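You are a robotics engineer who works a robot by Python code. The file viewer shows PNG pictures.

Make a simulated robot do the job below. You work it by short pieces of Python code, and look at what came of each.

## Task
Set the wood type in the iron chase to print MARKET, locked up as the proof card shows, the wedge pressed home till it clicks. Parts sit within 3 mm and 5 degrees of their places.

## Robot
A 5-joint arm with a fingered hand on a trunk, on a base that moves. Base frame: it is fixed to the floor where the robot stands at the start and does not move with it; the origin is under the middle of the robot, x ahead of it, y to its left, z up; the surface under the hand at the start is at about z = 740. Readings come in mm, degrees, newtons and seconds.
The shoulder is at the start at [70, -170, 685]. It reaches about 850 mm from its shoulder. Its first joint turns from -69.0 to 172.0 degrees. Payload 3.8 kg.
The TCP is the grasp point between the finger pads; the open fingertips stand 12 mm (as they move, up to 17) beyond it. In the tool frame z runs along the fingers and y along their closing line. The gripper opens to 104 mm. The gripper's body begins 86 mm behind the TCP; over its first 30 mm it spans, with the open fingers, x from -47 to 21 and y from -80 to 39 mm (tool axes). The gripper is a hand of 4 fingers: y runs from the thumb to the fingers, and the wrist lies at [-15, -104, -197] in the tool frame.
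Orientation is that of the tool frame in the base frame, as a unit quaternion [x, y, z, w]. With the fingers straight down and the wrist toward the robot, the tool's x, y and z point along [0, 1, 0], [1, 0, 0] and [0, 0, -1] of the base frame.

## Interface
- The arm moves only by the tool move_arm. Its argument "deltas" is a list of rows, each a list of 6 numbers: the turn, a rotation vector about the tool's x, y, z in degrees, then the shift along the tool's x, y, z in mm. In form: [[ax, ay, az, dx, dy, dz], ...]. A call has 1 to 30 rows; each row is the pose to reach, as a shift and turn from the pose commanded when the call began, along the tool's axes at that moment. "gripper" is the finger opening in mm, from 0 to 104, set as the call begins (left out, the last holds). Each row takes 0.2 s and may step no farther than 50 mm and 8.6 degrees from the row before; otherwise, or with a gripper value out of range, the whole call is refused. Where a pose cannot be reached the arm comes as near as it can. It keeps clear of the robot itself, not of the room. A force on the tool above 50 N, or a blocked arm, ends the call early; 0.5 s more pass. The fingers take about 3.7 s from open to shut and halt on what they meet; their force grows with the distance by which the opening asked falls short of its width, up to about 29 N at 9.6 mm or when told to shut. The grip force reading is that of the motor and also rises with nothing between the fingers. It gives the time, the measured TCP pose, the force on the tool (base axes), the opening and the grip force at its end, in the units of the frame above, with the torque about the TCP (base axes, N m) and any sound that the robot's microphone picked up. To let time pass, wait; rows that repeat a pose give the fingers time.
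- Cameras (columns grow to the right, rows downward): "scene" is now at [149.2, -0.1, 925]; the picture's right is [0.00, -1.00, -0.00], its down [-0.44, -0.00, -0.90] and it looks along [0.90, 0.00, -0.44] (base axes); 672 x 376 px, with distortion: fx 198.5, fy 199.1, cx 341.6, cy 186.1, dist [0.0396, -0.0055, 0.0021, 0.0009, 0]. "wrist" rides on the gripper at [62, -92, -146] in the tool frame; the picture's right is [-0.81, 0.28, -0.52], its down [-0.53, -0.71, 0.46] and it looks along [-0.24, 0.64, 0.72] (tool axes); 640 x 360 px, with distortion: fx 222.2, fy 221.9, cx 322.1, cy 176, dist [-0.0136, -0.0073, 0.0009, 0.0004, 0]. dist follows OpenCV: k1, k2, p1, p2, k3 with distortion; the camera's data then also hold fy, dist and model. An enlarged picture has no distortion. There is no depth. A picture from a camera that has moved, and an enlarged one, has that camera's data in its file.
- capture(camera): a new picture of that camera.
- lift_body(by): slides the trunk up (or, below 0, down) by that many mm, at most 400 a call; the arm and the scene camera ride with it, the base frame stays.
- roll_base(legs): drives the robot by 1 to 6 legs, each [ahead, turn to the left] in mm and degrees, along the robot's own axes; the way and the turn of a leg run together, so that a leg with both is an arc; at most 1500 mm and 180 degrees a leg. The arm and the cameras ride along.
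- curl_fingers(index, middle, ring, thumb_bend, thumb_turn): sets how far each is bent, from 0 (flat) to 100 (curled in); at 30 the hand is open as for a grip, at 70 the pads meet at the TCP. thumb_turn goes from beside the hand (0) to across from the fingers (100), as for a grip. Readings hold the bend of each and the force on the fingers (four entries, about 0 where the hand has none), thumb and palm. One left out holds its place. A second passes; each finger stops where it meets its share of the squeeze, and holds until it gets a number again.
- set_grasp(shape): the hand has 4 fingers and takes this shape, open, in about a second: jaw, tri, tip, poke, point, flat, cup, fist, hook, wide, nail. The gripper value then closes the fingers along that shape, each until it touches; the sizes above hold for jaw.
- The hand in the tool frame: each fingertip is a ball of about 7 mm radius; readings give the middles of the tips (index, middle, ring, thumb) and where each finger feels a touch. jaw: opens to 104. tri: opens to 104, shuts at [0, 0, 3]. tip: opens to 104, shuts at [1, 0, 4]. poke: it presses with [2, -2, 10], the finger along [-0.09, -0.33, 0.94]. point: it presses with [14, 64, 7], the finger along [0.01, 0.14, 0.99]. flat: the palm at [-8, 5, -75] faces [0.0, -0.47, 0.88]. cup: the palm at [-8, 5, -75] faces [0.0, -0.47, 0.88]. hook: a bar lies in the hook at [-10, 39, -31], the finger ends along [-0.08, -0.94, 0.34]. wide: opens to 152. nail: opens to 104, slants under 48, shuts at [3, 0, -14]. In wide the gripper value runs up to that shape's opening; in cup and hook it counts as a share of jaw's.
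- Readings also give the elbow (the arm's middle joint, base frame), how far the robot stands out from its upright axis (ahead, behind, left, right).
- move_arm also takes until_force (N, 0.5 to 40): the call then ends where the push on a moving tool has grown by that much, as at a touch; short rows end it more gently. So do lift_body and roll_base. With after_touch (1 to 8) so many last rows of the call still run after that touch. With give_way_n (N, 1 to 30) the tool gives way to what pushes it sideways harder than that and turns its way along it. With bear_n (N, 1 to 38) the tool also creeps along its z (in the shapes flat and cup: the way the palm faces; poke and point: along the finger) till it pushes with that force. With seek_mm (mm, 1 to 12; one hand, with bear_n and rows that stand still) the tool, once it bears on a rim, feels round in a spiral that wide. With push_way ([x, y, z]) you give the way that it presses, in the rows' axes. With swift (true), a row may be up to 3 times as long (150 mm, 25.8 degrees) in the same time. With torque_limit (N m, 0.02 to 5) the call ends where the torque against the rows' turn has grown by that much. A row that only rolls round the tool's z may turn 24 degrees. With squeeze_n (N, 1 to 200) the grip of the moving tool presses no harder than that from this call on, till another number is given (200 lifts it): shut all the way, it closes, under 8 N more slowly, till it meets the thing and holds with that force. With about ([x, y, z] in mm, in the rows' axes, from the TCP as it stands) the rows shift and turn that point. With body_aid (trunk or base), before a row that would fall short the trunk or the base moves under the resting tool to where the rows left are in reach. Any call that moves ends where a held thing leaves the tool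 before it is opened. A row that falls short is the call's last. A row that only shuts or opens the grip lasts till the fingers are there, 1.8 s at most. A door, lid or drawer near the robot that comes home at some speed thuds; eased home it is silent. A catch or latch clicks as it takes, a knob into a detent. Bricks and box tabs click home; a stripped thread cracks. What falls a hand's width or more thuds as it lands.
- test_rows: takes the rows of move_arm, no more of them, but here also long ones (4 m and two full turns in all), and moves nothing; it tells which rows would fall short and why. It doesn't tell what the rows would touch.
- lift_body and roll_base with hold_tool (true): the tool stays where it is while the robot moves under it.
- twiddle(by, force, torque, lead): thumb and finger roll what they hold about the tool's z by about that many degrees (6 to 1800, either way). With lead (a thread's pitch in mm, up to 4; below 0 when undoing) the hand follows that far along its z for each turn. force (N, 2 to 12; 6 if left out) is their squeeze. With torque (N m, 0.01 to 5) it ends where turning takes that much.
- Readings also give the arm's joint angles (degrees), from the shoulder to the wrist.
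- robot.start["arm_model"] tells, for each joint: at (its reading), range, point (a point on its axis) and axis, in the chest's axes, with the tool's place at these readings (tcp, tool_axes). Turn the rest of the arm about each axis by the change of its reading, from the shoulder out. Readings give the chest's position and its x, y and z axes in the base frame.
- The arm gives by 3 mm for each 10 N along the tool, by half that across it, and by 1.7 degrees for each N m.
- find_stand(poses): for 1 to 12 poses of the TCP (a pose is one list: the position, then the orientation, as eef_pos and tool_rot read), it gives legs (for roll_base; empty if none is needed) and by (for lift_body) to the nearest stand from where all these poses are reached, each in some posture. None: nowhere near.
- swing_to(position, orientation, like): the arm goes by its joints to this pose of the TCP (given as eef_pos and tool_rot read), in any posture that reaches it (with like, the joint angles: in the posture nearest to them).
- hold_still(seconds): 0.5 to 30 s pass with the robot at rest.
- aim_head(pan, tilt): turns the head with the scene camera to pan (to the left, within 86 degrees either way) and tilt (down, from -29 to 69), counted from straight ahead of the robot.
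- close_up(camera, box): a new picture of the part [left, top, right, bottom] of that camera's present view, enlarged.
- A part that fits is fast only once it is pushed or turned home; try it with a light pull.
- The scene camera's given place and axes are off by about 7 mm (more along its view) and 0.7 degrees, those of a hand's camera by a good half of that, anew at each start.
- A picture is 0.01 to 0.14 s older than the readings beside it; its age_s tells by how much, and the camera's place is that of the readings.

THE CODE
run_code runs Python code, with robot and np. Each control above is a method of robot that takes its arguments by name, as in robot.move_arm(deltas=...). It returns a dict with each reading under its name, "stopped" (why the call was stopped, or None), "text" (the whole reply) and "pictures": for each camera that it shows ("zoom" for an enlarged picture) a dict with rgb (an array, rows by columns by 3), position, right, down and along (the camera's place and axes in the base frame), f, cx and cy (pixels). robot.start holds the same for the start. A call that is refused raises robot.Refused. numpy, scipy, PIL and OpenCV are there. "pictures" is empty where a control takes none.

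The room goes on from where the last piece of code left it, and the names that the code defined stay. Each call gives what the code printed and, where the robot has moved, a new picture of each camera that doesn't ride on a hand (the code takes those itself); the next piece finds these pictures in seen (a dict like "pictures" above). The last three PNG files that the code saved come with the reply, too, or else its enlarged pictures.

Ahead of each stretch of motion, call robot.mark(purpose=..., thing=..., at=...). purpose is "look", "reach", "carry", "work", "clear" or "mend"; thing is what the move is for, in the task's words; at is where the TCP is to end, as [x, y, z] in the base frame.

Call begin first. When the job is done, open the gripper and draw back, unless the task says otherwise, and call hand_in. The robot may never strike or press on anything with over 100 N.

Request:
begin()

```text
The code runs in /workdir/runs/start0.
time: 0.0
eef_pos: [588.9, -101.0, 946.4]
tool_rot: [0.707, 0.707, 0.0, 0.0]
ft_force: [0.4, -0.5, 0.2]
moment: [0.0, 0.0, 0.0]
width: 103.6
grip_force: 0.0
shape: jaw
bend: [30.0, 30.0, 30.0, 30.0, 97.0]
finger forces: [0.0, 0.1, 0.0, 0.0, 0.0, 0.0]
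fingertips: [[5.5, 58.5, 3.2], [-11.0, 58.9, 4.0], [-27.7, 59.7, 0.4], [-0.4, -59.0, 1.9]]
joint angles: [126.9, -5.1, 0.0, 23.9, 0.0, -113.9, 5.1]
elbow: [323.3, -139.9, 912.9]
trunk travel left (down, up): [-137.0, 803.0]
robot x, y, heading: [0.2, -1.7, 0.1]
stands out: [666.0, 272.0, 309.0, 309.0]
chest position: [-0.3, -0.7, 685.6]
chest axes: [[1.0, 0.0, 0.0], [0.0, 1.0, 0.0001], [0.0, -0.0001, 1.0]]
head pan, tilt: [0.0, 26.1]
at 0 s; pictures: scene
```

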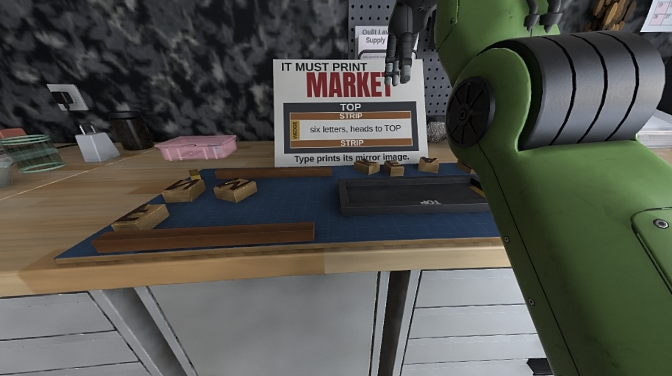

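```python
from PIL import Image
print(robot.start.keys())
print(robot.start['arm_model'])
print({k:v for k,v in robot.start['pictures']['scene'].items() if k!='rgb'})
r=robot.close_up(camera='scene',box=[260,50,440,175]); print(r['text']); 
print({k:v for k,v in r['pictures']['zoom'].items() if k!='rgb'}, r['pictures']['zoom']['rgb'].shape)
r=robot.close_up(camera='scene',box=[320,140,500,230])
r=robot.close_up(camera='scene',box=[80,150,340,265])
```

```text
dict_keys(['stopped', 'text', 'time', 'eef_pos', 'tool_rot', 'ft_force', 'moment', 'width', 'grip_force', 'shape', 'bend', 'finger forces', 'fingertips', 'joint angles', 'elbow', 'trunk travel left (down, up)', 'robot x, y, heading', 'stands out', 'chest position', 'chest axes', 'head pan, tilt', 'pictures', 'arm_model'])
{'at': [126.95, -5.08, 0.0, 23.94, 0.0, -113.9, 5.08], 'range': [[-66.0, 170.0], [-23.0, 147.0], [0.0, 0.0], [2.0, 144.0], [0.0, 0.0], [-115.0, 115.0], [-172.0, 172.0]], 'point': [[70.0, -100.3, 0.1], [70.0, -169.5, 0.1], [151.0, -160.5, 61.1], [322.4, -139.4, 227.1], [392.1, -131.0, 291.7], [485.4, -115.4, 459.7], [518.4, -115.4, 415.8]], 'axis': [[0.0, -1.0, 0.0001], [0.6011, -0.0001, -0.7992], [0.0, 0.0, 0.0], [0.0708, -0.9961, 0.0533], [0.0, 0.0, 0.0], [0.0708, -0.9961, 0.0533], [0.6018, 0.0, -0.7987]], 'slides': [False, False, False, False, False, False, False], 'tcp': [589.8, -100.4, 262.4], 'tool_axes': [[-0.0001, 1.0, -0.0001], [1.0, 0.0001, -0.0001], [-0.0001, -0.0001, -1.0]]}
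{'position': array([ 1.492e+02, -1.000e-01,  9.250e+02]), 'right': array([ 6.e-04, -1.e+00, -1.e-04]), 'down': array([-4.40e-01, -1.00e-04, -8.98e-01]), 'along': array([ 8.98e-01,  5.00e-04, -4.40e-01]), 'f': 198.5, 'cx': 341.6, 'cy': 186.1, 'fy': 199.1, 'dist': array([ 0.0396, -0.0055,  0.0021,  0.0009,  0.    ]), 'model': 'radial', 'age_s': 0.042}
3.07 times; it has an f, cx and cy of its own
{'position': array([ 1.492e+02, -1.000e-01,  9.250e+02]), 'right': array([ 6.e-04, -1.e+00, -1.e-04]), 'down': array([-4.40e-01, -1.00e-04, -8.98e-01]), 'along': array([ 8.98e-01,  5.00e-04, -4.40e-01]), 'f': 609.8, 'cx': 310.9, 'cy': 411.4, 'age_s': 0.042} (378, 672, 3)
at 0 s; pictures: 002_zoom.png, 003_zoom.png, 004_zoom.png
```

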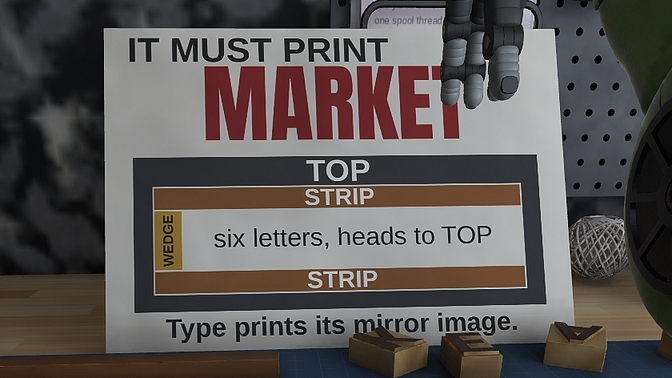

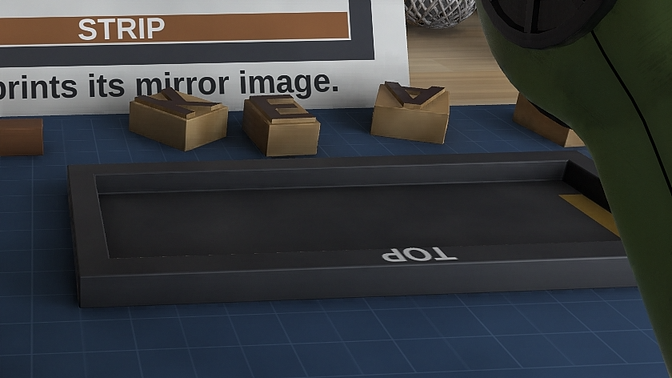

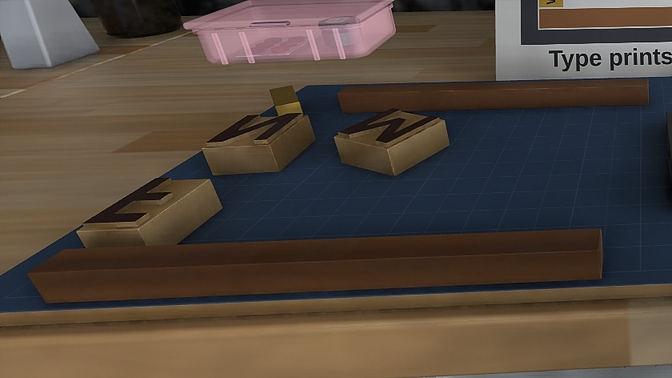

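```python
r=robot.capture(camera='wrist'); W0=r['pictures']['wrist']
print({k:v for k,v in W0.items() if k!='rgb'})
Image.fromarray(W0['rgb']).resize((1280,720),Image.LANCZOS).save('w0.png')
print(r['text'])
```

```text
{'position': array([ 497.5,  -38.7, 1093.5]), 'right': array([ 0.2752, -0.8104,  0.5172]), 'down': array([-0.7138, -0.5326, -0.4548]), 'along': array([ 0.6441, -0.2439, -0.725 ]), 'f': 222.2, 'cx': 322.1, 'cy': 176.0, 'fy': 221.9, 'dist': array([-0.0136, -0.0073,  0.0009,  0.0004,  0.    ]), 'model': 'radial', 'age_s': 0.015}
taken
at 0 s; pictures: w0.png
```

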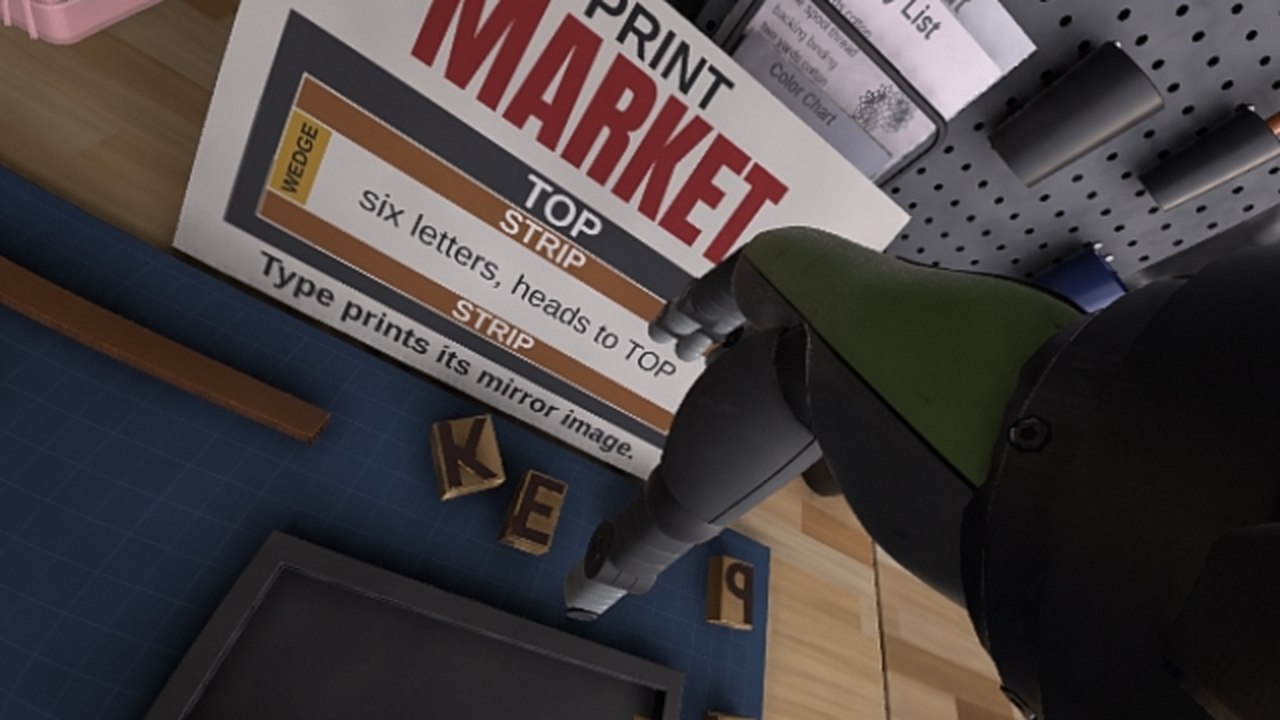

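```python
import cv2, numpy as np
from scipy.spatial.transform import Rotation as Rot
from scipy.optimize import least_squares
np.set_printoptions(precision=2,suppress=True,linewidth=160)
def camR(c): return np.array([c['right'],c['down'],c['along']]).T
def Kof(c): return np.array([[c['f'],0,c['cx']],[0,c.get('fy',c['f']),c['cy']],[0,0,1.]])
def ray(c,uv):
    uv=np.array(uv,float).reshape(-1,1,2)
    d=c.get('dist',None)
    n=cv2.undistortPoints(uv,Kof(c),None if d is None else np.array(d,float)).reshape(-1,2)
    v=np.c_[n,np.ones(len(n))]@camR(c).T
    return v/np.linalg.norm(v,axis=1)[:,None]
def onz(c,uv,z):
    v=ray(c,uv); p=np.array(c['position']); t=(z-p[2])/v[:,2]
    return p+v*t[:,None]
def proj(c,P):
    P=np.array(P,float).reshape(-1,3); q=(P-np.array(c['position']))@camR(c)
    x=q[:,0]/q[:,2]; y=q[:,1]/q[:,2]
    d=c.get('dist',None)
    if d is not None:
        r2=x*x+y*y; k=1+d[0]*r2+d[1]*r2*r2+d[4]*r2**3
        x,y=x*k+2*d[2]*x*y+d[3]*(r2+2*x*x), y*k+d[2]*(r2+2*y*y)+2*d[3]*x*y
    return np.c_[c['f']*x+c['cx'],c.get('fy',c['f'])*y+c['cy']]
S0=robot.start['pictures']['scene']
for n,uv in dict(mat_fl=(56,257),chase_fl=(341,217),stripA_l=(97,253),stripA_r=(314,242),stripB_l=(216,179),stripB_r=(332,176),K=(368,175),E=(395,177),A=(430,172),M=(236,202),N=(185,201),wedge=(195,183),card_l=(275,167),card_r=(428,162),edge=(325,252)).items():
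    print(n,onz(S0,uv,740))
AM=robot.start['arm_model']
def fk(q):
    # chest frame
    R=np.eye(3); t=np.zeros(3); pts=[]
    for i in range(7):
        a=np.array(AM['axis'][i]); p=np.array(AM['point'][i])
        pts.append(R@p+t)
        if np.linalg.norm(a)<.5: continue
        Ri=Rot.from_rotvec(a/np.linalg.norm(a)*np.radians(q[i]-AM['at'][i])).as_matrix()
        t=t+R@(p-Ri@p); R=R@Ri
    return R@np.array(AM['tcp'])+t, R@np.array(AM['tool_axes']).T, np.array(pts)
print(fk(AM['at'])); print(fk([0]*7))
```

```text
mat_fl [[337.01 341.51 740.  ]]
chase_fl [[414.3    1.03 740.  ]]
stripA_l [[342.26 300.67 740.  ]]
stripA_r [[356.78  37.11 740.  ]]
stripB_l [[563.79 283.67 740.  ]]
stripB_r [[580.85  22.83 740.  ]]
K [[586.9 -62.9 740. ]]
E [[ 574.99 -124.18  740.  ]]
A [[ 605.74 -216.76  740.  ]]
M [[462.06 191.05 740.  ]]
N [[466.61 283.6  740.  ]]
wedge [[542.84 315.97 740.  ]]
card_l [[640.55 174.96 740.  ]]
card_r [[ 679.55 -240.45  740.  ]]
edge [[338.71  20.96 740.  ]]
(array([ 589.8, -100.4,  262.4]), array([[-0.,  1., -0.],
       [ 1.,  0., -0.],
       [-0., -0., -1.]]), array([[  70. , -100.3,    0.1],
       [  70. , -169.5,    0.1],
       [ 151. , -160.5,   61.1],
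       [ 322.4, -139.4,  227.1],
       [ 392.1, -131. ,  291.7],
       [ 485.4, -115.4,  459.7],
       [ 518.4, -115.4,  415.8]]))
(array([  34.68, -154.59, -843.29]), array([[-0. ,  0.8, -0.6],
       [ 1. , -0. , -0. ],
       [-0. , -0.6, -0.8]]), array([[  70.  , -100.3 ,    0.1 ],
       [  69.99, -169.5 ,    0.11],
       [  70.05, -169.53, -101.69],
       [  99.68, -169.52, -339.39],
       [  70.07, -169.54, -430.08],
       [  70.  , -169.57, -622.88],
       [  69.95, -169.58, -677.8 ]]))
at 0 s; pictures: none, as the robot has not moved
```

```python
RD=np.array([[0,1,0],[1,0,0],[0,0,-1.]]).T
def Rz(a): return Rot.from_euler('z',a,degrees=True).as_matrix()
def Rx(a): return Rot.from_euler('x',a,degrees=True).as_matrix()
def Ry(a): return Rot.from_euler('y',a,degrees=True).as_matrix()
p0,R0,pts0=fk([0]*7)
Wt=R0.T@(pts0[5]-p0); A7t=R0.T@np.array([0,0,-1.]); print(Wt,A7t)
L1v=pts0[3]-pts0[1]; L2v=pts0[5]-pts0[3]; L1=np.linalg.norm(L1v); L2=np.linalg.norm(L2v)
SH=np.array([70,-169.5,0])
def ik_all(p,R):
    # p,R in chest frame. returns list of (q, misfit deg)
    w=p+R@Wt-SH; d=np.linalg.norm(w); out=[]
    a1=np.arctan2(L1v[0],-L1v[2]); a2=np.arctan2(L2v[0],-L2v[2])
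    c=(d*d-L1*L1-L2*L2)/(2*L1*L2)
    if abs(c)>1: return out
    q4=np.arccos(c)+a1-a2
    vx=L1*np.sin(a1)+L2*np.sin(a2+q4); vz=L1*np.cos(a1)+L2*np.cos(a2+q4)
    s=-w[1]/vz
    if abs(s)>1: return out
    for q2 in (np.arcsin(s),np.pi-np.arcsin(s)):
        q1=np.arctan2(w[0],-w[2])-np.arctan2(vx,vz*np.cos(q2))
        q1=(q1+np.pi)%(2*np.pi)-np.pi
        Rf=Ry(-np.degrees(q1))@Rx(-np.degrees(q2))@Ry(-np.degrees(q4))
        a=Rf.T@R@A7t
        mis=np.degrees(np.arcsin(a[1])); q6=np.arctan2(a[0],-a[2])
        M=(Rf@Ry(-np.degrees(q6))).T@R@R0.T
        q7=-np.arctan2(M[1,0]-M[0,1],M[0,0]+M[1,1])
        out.append((np.degrees([q1,q2,0,q4,0,q6,q7]),mis))
    return out
RNG=np.array(AM['range'])
def margin(q): 
    i=[0,1,3,5,6]; return min(np.min(q[i]-RNG[i,0]),np.min(RNG[i,1]-q[i]))
print(ik_all(np.array(AM['tcp']),RD))
qq=np.array([30,25,0,70,0,-40,33.]); pp,RR,_=fk(qq); print(ik_all(pp,RR))
def sols(P,R,base=(0,0,0),hs=np.arange(550,1488,6.)):
    B=Rz(base[2]); out=[]; prev={}
    for h in hs:
        p=B.T@(np.array(P,float)-[base[0],base[1],h]); 
        cur={}
        for k,(q,m) in enumerate(ik_all(p,B.T@R)):
            cur[k]=m
            if margin(q)>0 and ((k in prev and prev[k]*m<=0)): out.append((h,q))
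        prev=cur
    return out
for P in [(480,-50,760),(480,-150,760),(480,-280,760),(600,-70,760),(480,40,760),(480,190,760),(360,170,760)]:
    print(P)
    for yaw in range(-180,180,15):
        s=sols(P,Rz(yaw)@RD)
        if s: print('  ',yaw,[(h,q[[0,1,3,5,6]].round().tolist()) for h,q in s])
```

```text
[ -15.01 -104.42 -197.29] [0.  0.6 0.8]
[(array([ 126.99,   -5.08,    0.  ,   23.86,    0.  , -113.86,    5.08]), np.float64(0.008143985931881727)), (array([ -31.2 ,  185.08,    0.  ,   23.86,    0.  ,   87.87, -175.28]), np.float64(-1.8935765808774803))]
[(array([ 30.  ,  25.01,   0.  ,  70.02,   0.  , -40.01,  33.  ]), np.float64(0.017716483640200186)), (array([ -81.59,  154.99,    0.  ,   70.02,    0.  ,  -36.94, -174.49]), np.float64(0.7350533787867726))]
(480, -50, 760)
   15 [(np.float64(1360.0), [1.0, -11.0, 80.0, -46.0, -18.0])]
(480, -150, 760)
(480, -280, 760)
   -30 [(np.float64(1126.0), [7.0, 19.0, 121.0, -96.0, 33.0])]
   -15 [(np.float64(1480.0), [15.0, 10.0, 34.0, -13.0, 16.0])]
   0 [(np.float64(1084.0), [-53.0, 143.0, 123.0, -33.0, 143.0])]
   15 [(np.float64(1054.0), [-46.0, 136.0, 121.0, -19.0, 124.0])]
   30 [(np.float64(1030.0), [-41.0, 132.0, 117.0, -4.0, 110.0])]
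   45 [(np.float64(1006.0), [-38.0, 132.0, 112.0, 12.0, 98.0])]
   60 [(np.float64(754.0), [-13.0, 144.0, 94.0, 58.0, 107.0]), (np.float64(958.0), [-33.0, 134.0, 106.0, 31.0, 90.0])]
(600, -70, 760)
   15 [(np.float64(1162.0), [24.0, -9.0, 90.0, -78.0, -14.0])]
(480, 40, 760)
   -180 [(np.float64(1234.0), [56.0, -21.0, 12.0, -105.0, -159.0])]
   30 [(np.float64(1336.0), [4.0, -20.0, 79.0, -51.0, -34.0])]
(480, 190, 760)
(360, 170, 760)
at 0 s; pictures: none, as the robot has not moved
```

```python
robot.mark(purpose='look',thing='room above the bench',at=robot.start['eef_pos'])
r=robot.aim_head(pan=0,tilt=-10); print(r['text'])
```

```text
time: 1.4
eef_pos: [588.9, -101.0, 946.4]
tool_rot: [0.707, 0.707, 0.0, 0.0]
ft_force: [0.1, 0.7, 1.0]
moment: [0.03, 0.01, -0.01]
width: 103.6
grip_force: 0.1
shape: jaw
bend: [30.0, 30.0, 30.0, 30.0, 97.0]
finger forces: [0.0, 0.0, 0.1, 0.0, 0.0, 0.1]
fingertips: [[5.5, 58.5, 3.2], [-11.0, 58.9, 4.0], [-27.7, 59.7, 0.4], [-0.4, -59.0, 1.9]]
joint angles: [126.9, -5.1, 0.0, 23.9, 0.0, -113.9, 5.1]
elbow: [323.3, -139.9, 912.9]
trunk travel left (down, up): [-137.0, 803.0]
robot x, y, heading: [0.2, -1.7, 0.1]
stands out: [666.0, 272.0, 309.0, 309.0]
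chest position: [-0.3, -0.7, 685.6]
chest axes: [[1.0, 0.0, -0.0001], [0.0, 1.0, 0.0001], [0.0001, -0.0001, 1.0]]
head pan, tilt: [0.0, -10.0]
at 1 s; pictures: scene
```

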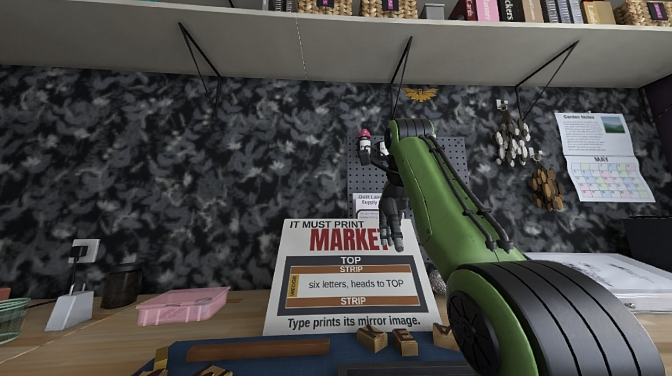

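```python
S1=seen['scene']
b=onz(S1,[(20,301),(250,289),(160,293)],740); print(b)
def onx(c,uv,x):
    v=ray(c,uv); p=np.array(c['position']); t=(x-p[0])/v[:,0]
    return p+v*t[:,None]
print(onz(S0,[(250,141),(30,146)],740))
for xw in (850,900,950):
    s=onx(S1,[(340,82),(392,115),(392,84)],xw); print(s, onz(S1,[(340,15),(411,37)],s[0,2]))
```

```text
[[ 892.21 1060.79  740.  ]
 [ 956.58  344.72  740.  ]
 [ 934.74  652.69  740.  ]]
[[ 925.02  356.73  740.  ]
 [ 835.73 1038.27  740.  ]]
[[ 850.      6.72 1528.44]
 [ 850.   -192.95 1388.  ]
 [ 850.   -197.75 1518.58]] [[ 595.15    4.67 1528.44]
 [ 660.16 -206.15 1528.44]]
[[ 900.      7.21 1566.67]
 [ 900.   -206.58 1416.31]
 [ 900.   -211.71 1556.11]] [[ 627.14    5.01 1566.67]
 [ 696.75 -220.71 1566.67]]
[[ 950.      7.69 1604.9 ]
 [ 950.   -220.21 1444.62]
 [ 950.   -225.68 1593.65]] [[ 659.13    5.35 1604.9 ]
 [ 733.34 -235.27 1604.9 ]]
at 1 s; pictures: none, as the robot has not moved
```

```python
robot.mark(purpose='look',thing='type, strips, wedge and chase',at=[589,-101,1276])
r=robot.aim_head(pan=0,tilt=58)
r=robot.lift_body(by=330); print(r['text'])
```

```text
time: 7.5
eef_pos: [590.9, -100.3, 1275.5]
tool_rot: [0.707, 0.707, 0.0, -0.001]
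ft_force: [-0.4, 0.9, -0.5]
moment: [-0.05, 0.03, -0.01]
width: 103.6
grip_force: 0.0
shape: jaw
bend: [30.0, 30.0, 30.0, 30.0, 97.0]
finger forces: [0.0, 0.1, 0.0, 0.0, 0.0, 0.0]
fingertips: [[5.5, 58.5, 3.2], [-11.0, 58.9, 4.0], [-27.7, 59.7, 0.4], [-0.4, -59.0, 1.9]]
joint angles: [126.8, -5.1, 0.0, 24.0, 0.0, -113.9, 5.1]
elbow: [322.7, -139.2, 1243.7]
trunk travel left (down, up): [-467.0, 473.0]
robot x, y, heading: [0.2, -1.7, 0.1]
stands out: [667.0, 272.0, 309.0, 309.0]
chest position: [0.8, 0.8, 1014.0]
chest axes: [[1.0, 0.0, -0.0003], [0.0, 1.0, 0.0001], [0.0003, -0.0001, 1.0]]
head pan, tilt: [0.0, 58.0]
at 8 s; pictures: scene
```

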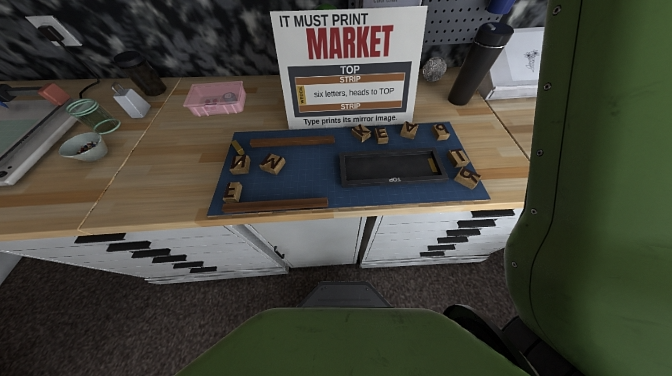

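```python
S2=seen['scene']; print({k:v for k,v in S2.items() if k!='rgb'})
def zoom(box,cam='scene'):
    return robot.close_up(camera=cam,box=[float(b) for b in box])['pictures']['zoom']
def save(c,name,s=2):
    im=c['rgb'] if isinstance(c,dict) else c
    Image.fromarray(im).resize((int(im.shape[1]*s),int(im.shape[0]*s)),Image.LANCZOS).save(name)
Z2={}
Z2['R']=zoom([385,132,497,195]); Z2['far']=zoom([345,108,457,171]); Z2['L']=zoom([205,128,317,191])
Z2['L2']=zoom([205,160,335,225]); Z2['ch']=zoom([334,136,456,198]); Z2['sB']=zoom([238,115,350,178])
save(Z2['R'],'a.png');save(Z2['far'],'b.png');save(Z2['L'],'c.png')
```

```text
{'position': array([ 123.5,   -0.2, 1205.3]), 'right': array([ 0., -1., -0.]), 'down': array([-0.85, -0.  , -0.53]), 'along': array([ 0.53,  0.  , -0.85]), 'f': 198.5, 'cx': 341.6, 'cy': 186.1, 'fy': 199.1, 'dist': array([ 0.04, -0.01,  0.  ,  0.  ,  0.  ]), 'model': 'radial', 'age_s': 0.021}
at 8 s; pictures: a.png, b.png, c.png
```

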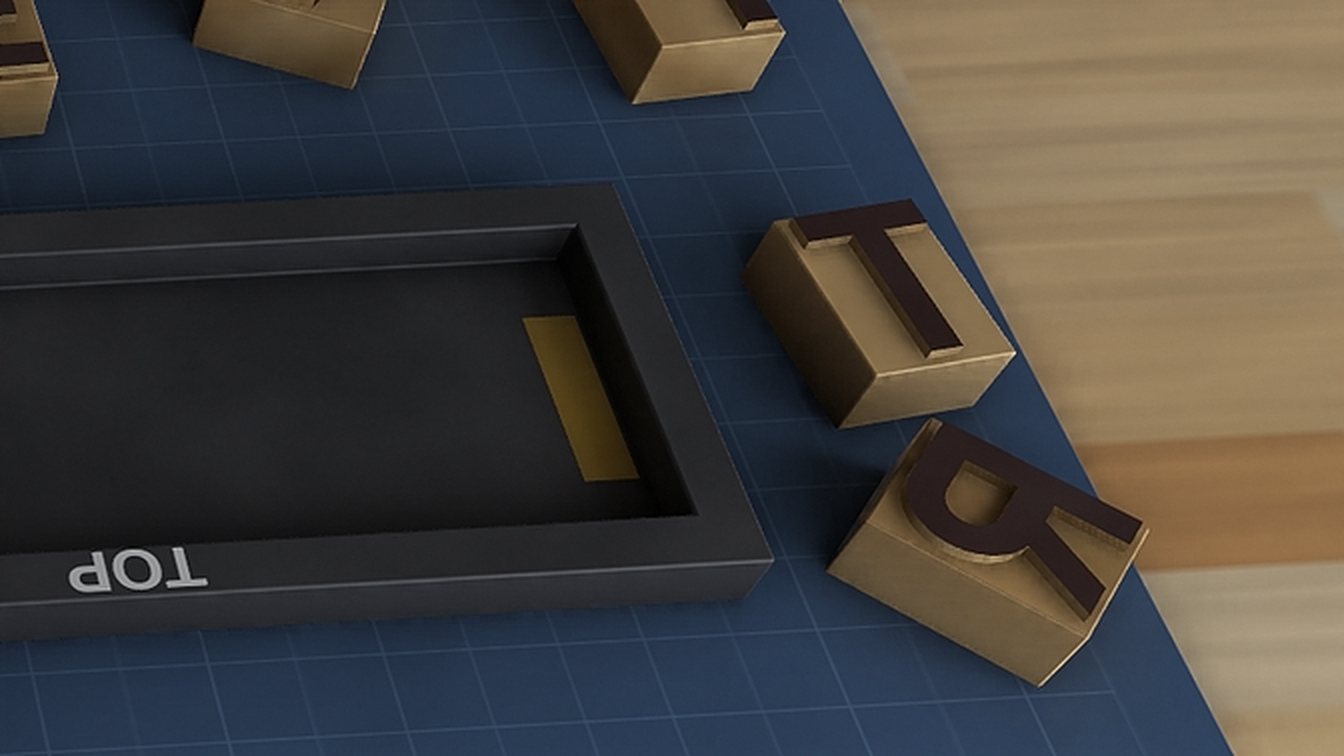

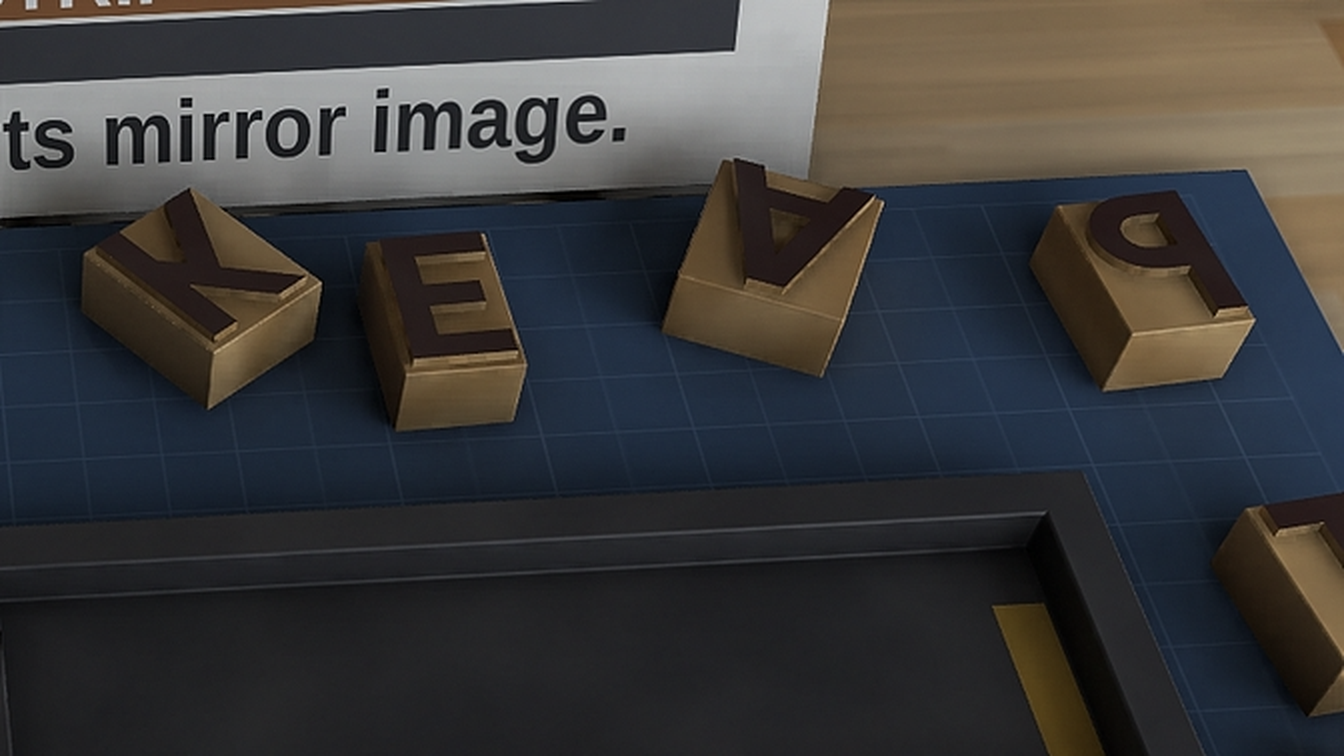

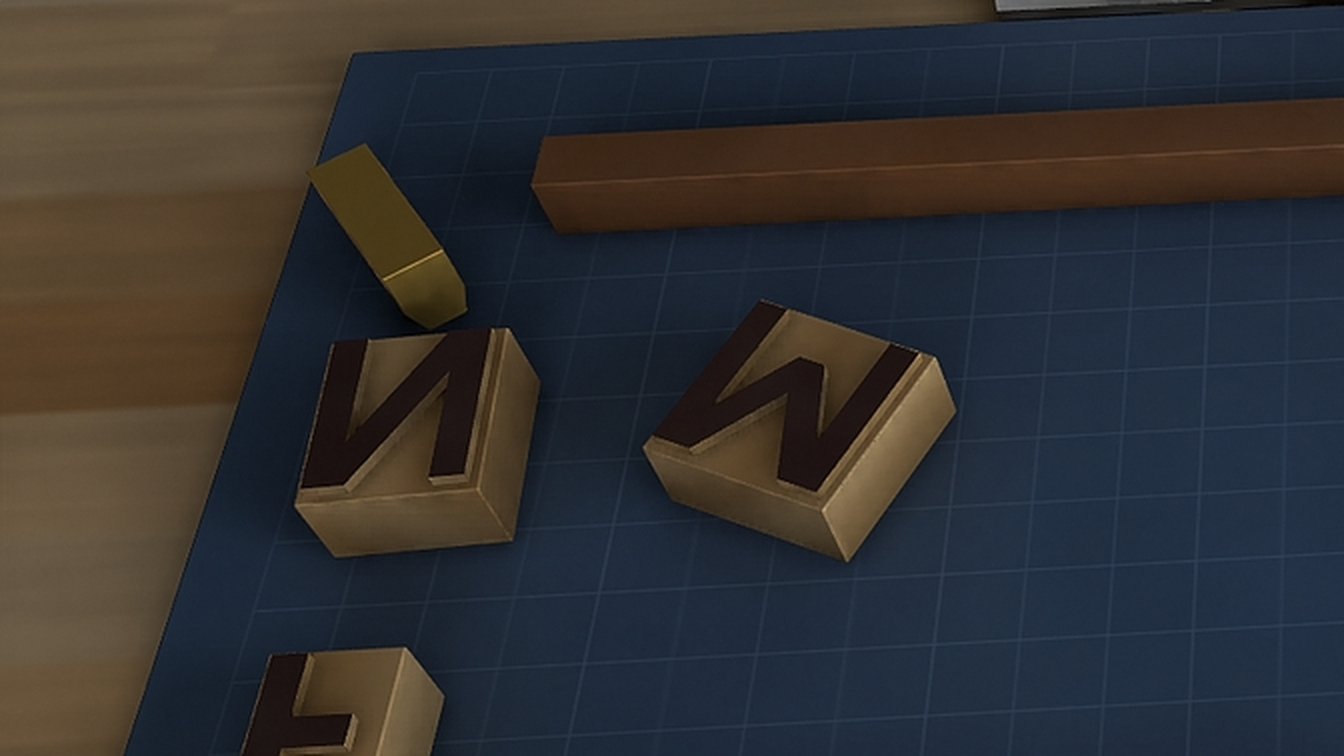

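```python
save(Z2['L2'],'a.png');save(Z2['ch'],'b.png');save(Z2['sB'],'c.png')
```

```text
at 8 s; pictures: a.png, b.png, c.png
```

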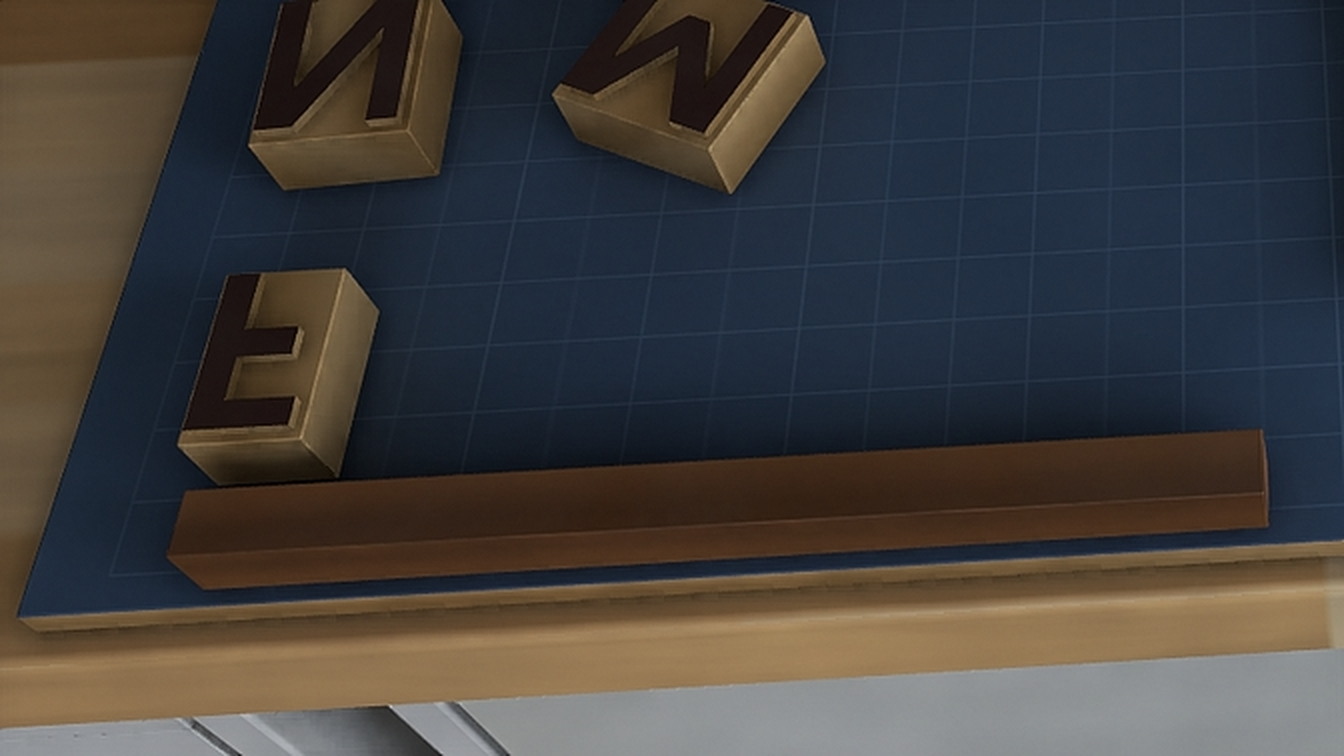

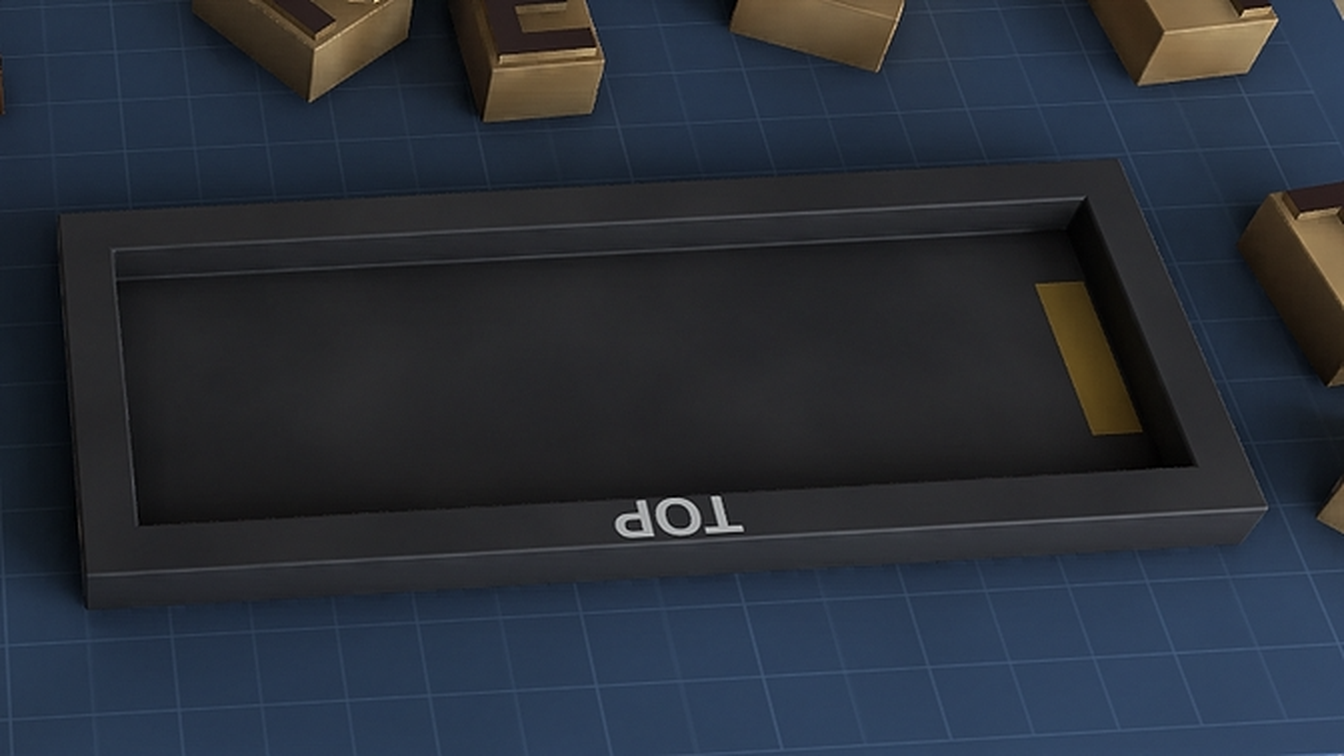

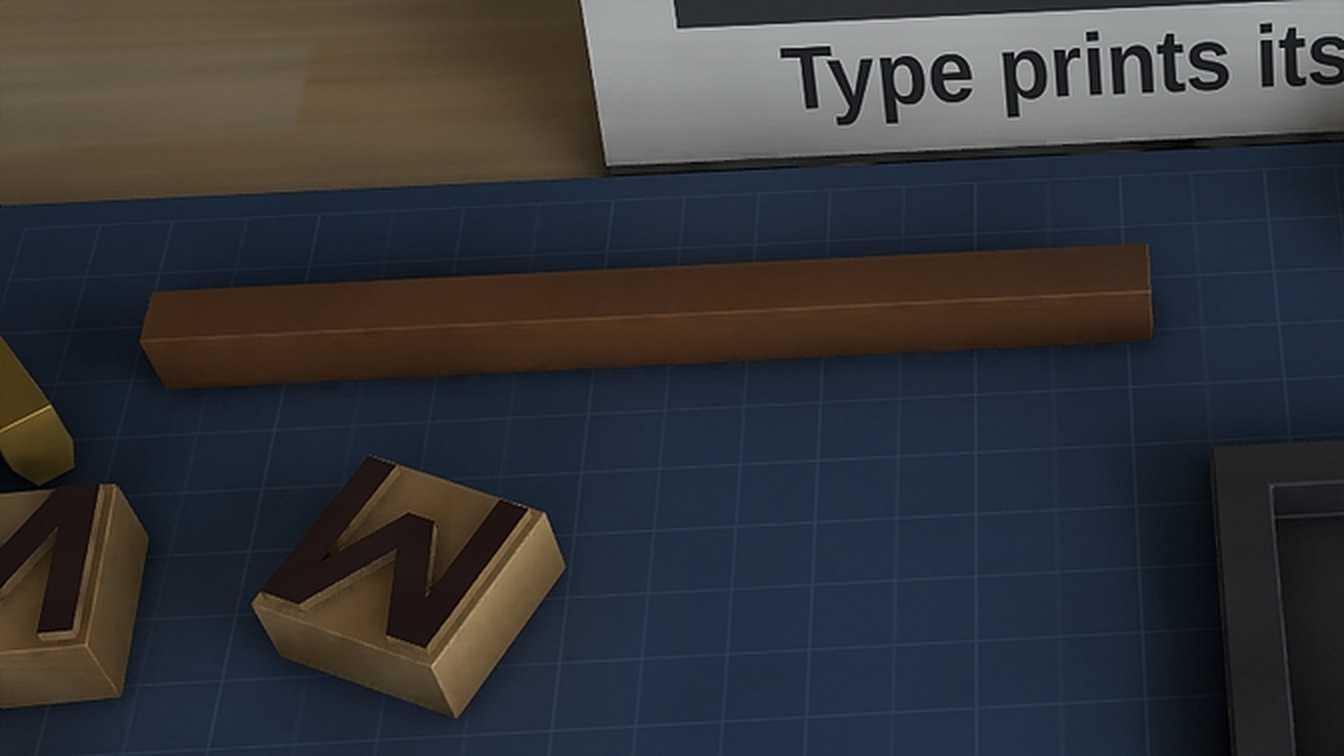

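```python
import os,json
print(sorted(os.listdir('.')))
for f in ['002_zoom.png','003_zoom.png','004_zoom.png']:
    if os.path.exists(f): print(Image.open(f).info)
```

```text
['.link', '.mark', '.new', '.shown', 'a.png', 'b.png', 'c.png', 'now.json', 'pics', 'printed.txt', 'w0.png']
at 8 s; pictures: none, as the robot has not moved
```

```python
print(sorted(os.listdir('pics')))
for f in ['002_zoom.png','003_zoom.png','004_zoom.png']:
    if os.path.exists('pics/'+f): print(Image.open('pics/'+f).info)
```

```text
['000_scene.json', '000_scene.png', '000_wrist.json', '000_wrist.png', '001_scene.json', '001_scene.png', '002_zoom.json', '002_zoom.png', '003_zoom.json', '003_zoom.png', '004_zoom.json', '004_zoom.png', '005_wrist.json', '005_wrist.png', '007_scene.json', '007_scene.png', '010_scene.json', '010_scene.png', '011_zoom.json', '011_zoom.png', '012_zoom.json', '012_zoom.png', '013_zoom.json', '013_zoom.png', '014_zoom.json', '014_zoom.png', '015_zoom.json', '015_zoom.png', '016_zoom.json', '016_zoom.png']
{}
{}
{}
at 8 s; pictures: none, as the robot has not moved
```

```python
print(open('pics/003_zoom.json').read())
```

```text
{"position": [149.2, -0.1, 925.0], "right": [0.0006, -1.0, -0.0001], "down": [-0.44, -0.0001, -0.898], "along": [0.898, 0.0005, -0.44], "f": 757.0, "cx": 82.3, "cy": 193.2, "age_s": 0.042}
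at 8 s; pictures: none, as the robot has not moved
```

```python
def loadpic(n):
    c=json.load(open(f'pics/{n}.json')); c={k:(np.array(v) if isinstance(v,list) else v) for k,v in c.items()}
    c['rgb']=np.array(Image.open(f'pics/{n}.png').convert('RGB')); return c
Z0a=loadpic('003_zoom'); Z0b=loadpic('004_zoom'); Z0c=loadpic('002_zoom')
save(Z0a,'a.png'); save(Z0b,'b.png'); save(Z0c,'c.png')
```

```text
at 8 s; pictures: a.png, b.png, c.png
```

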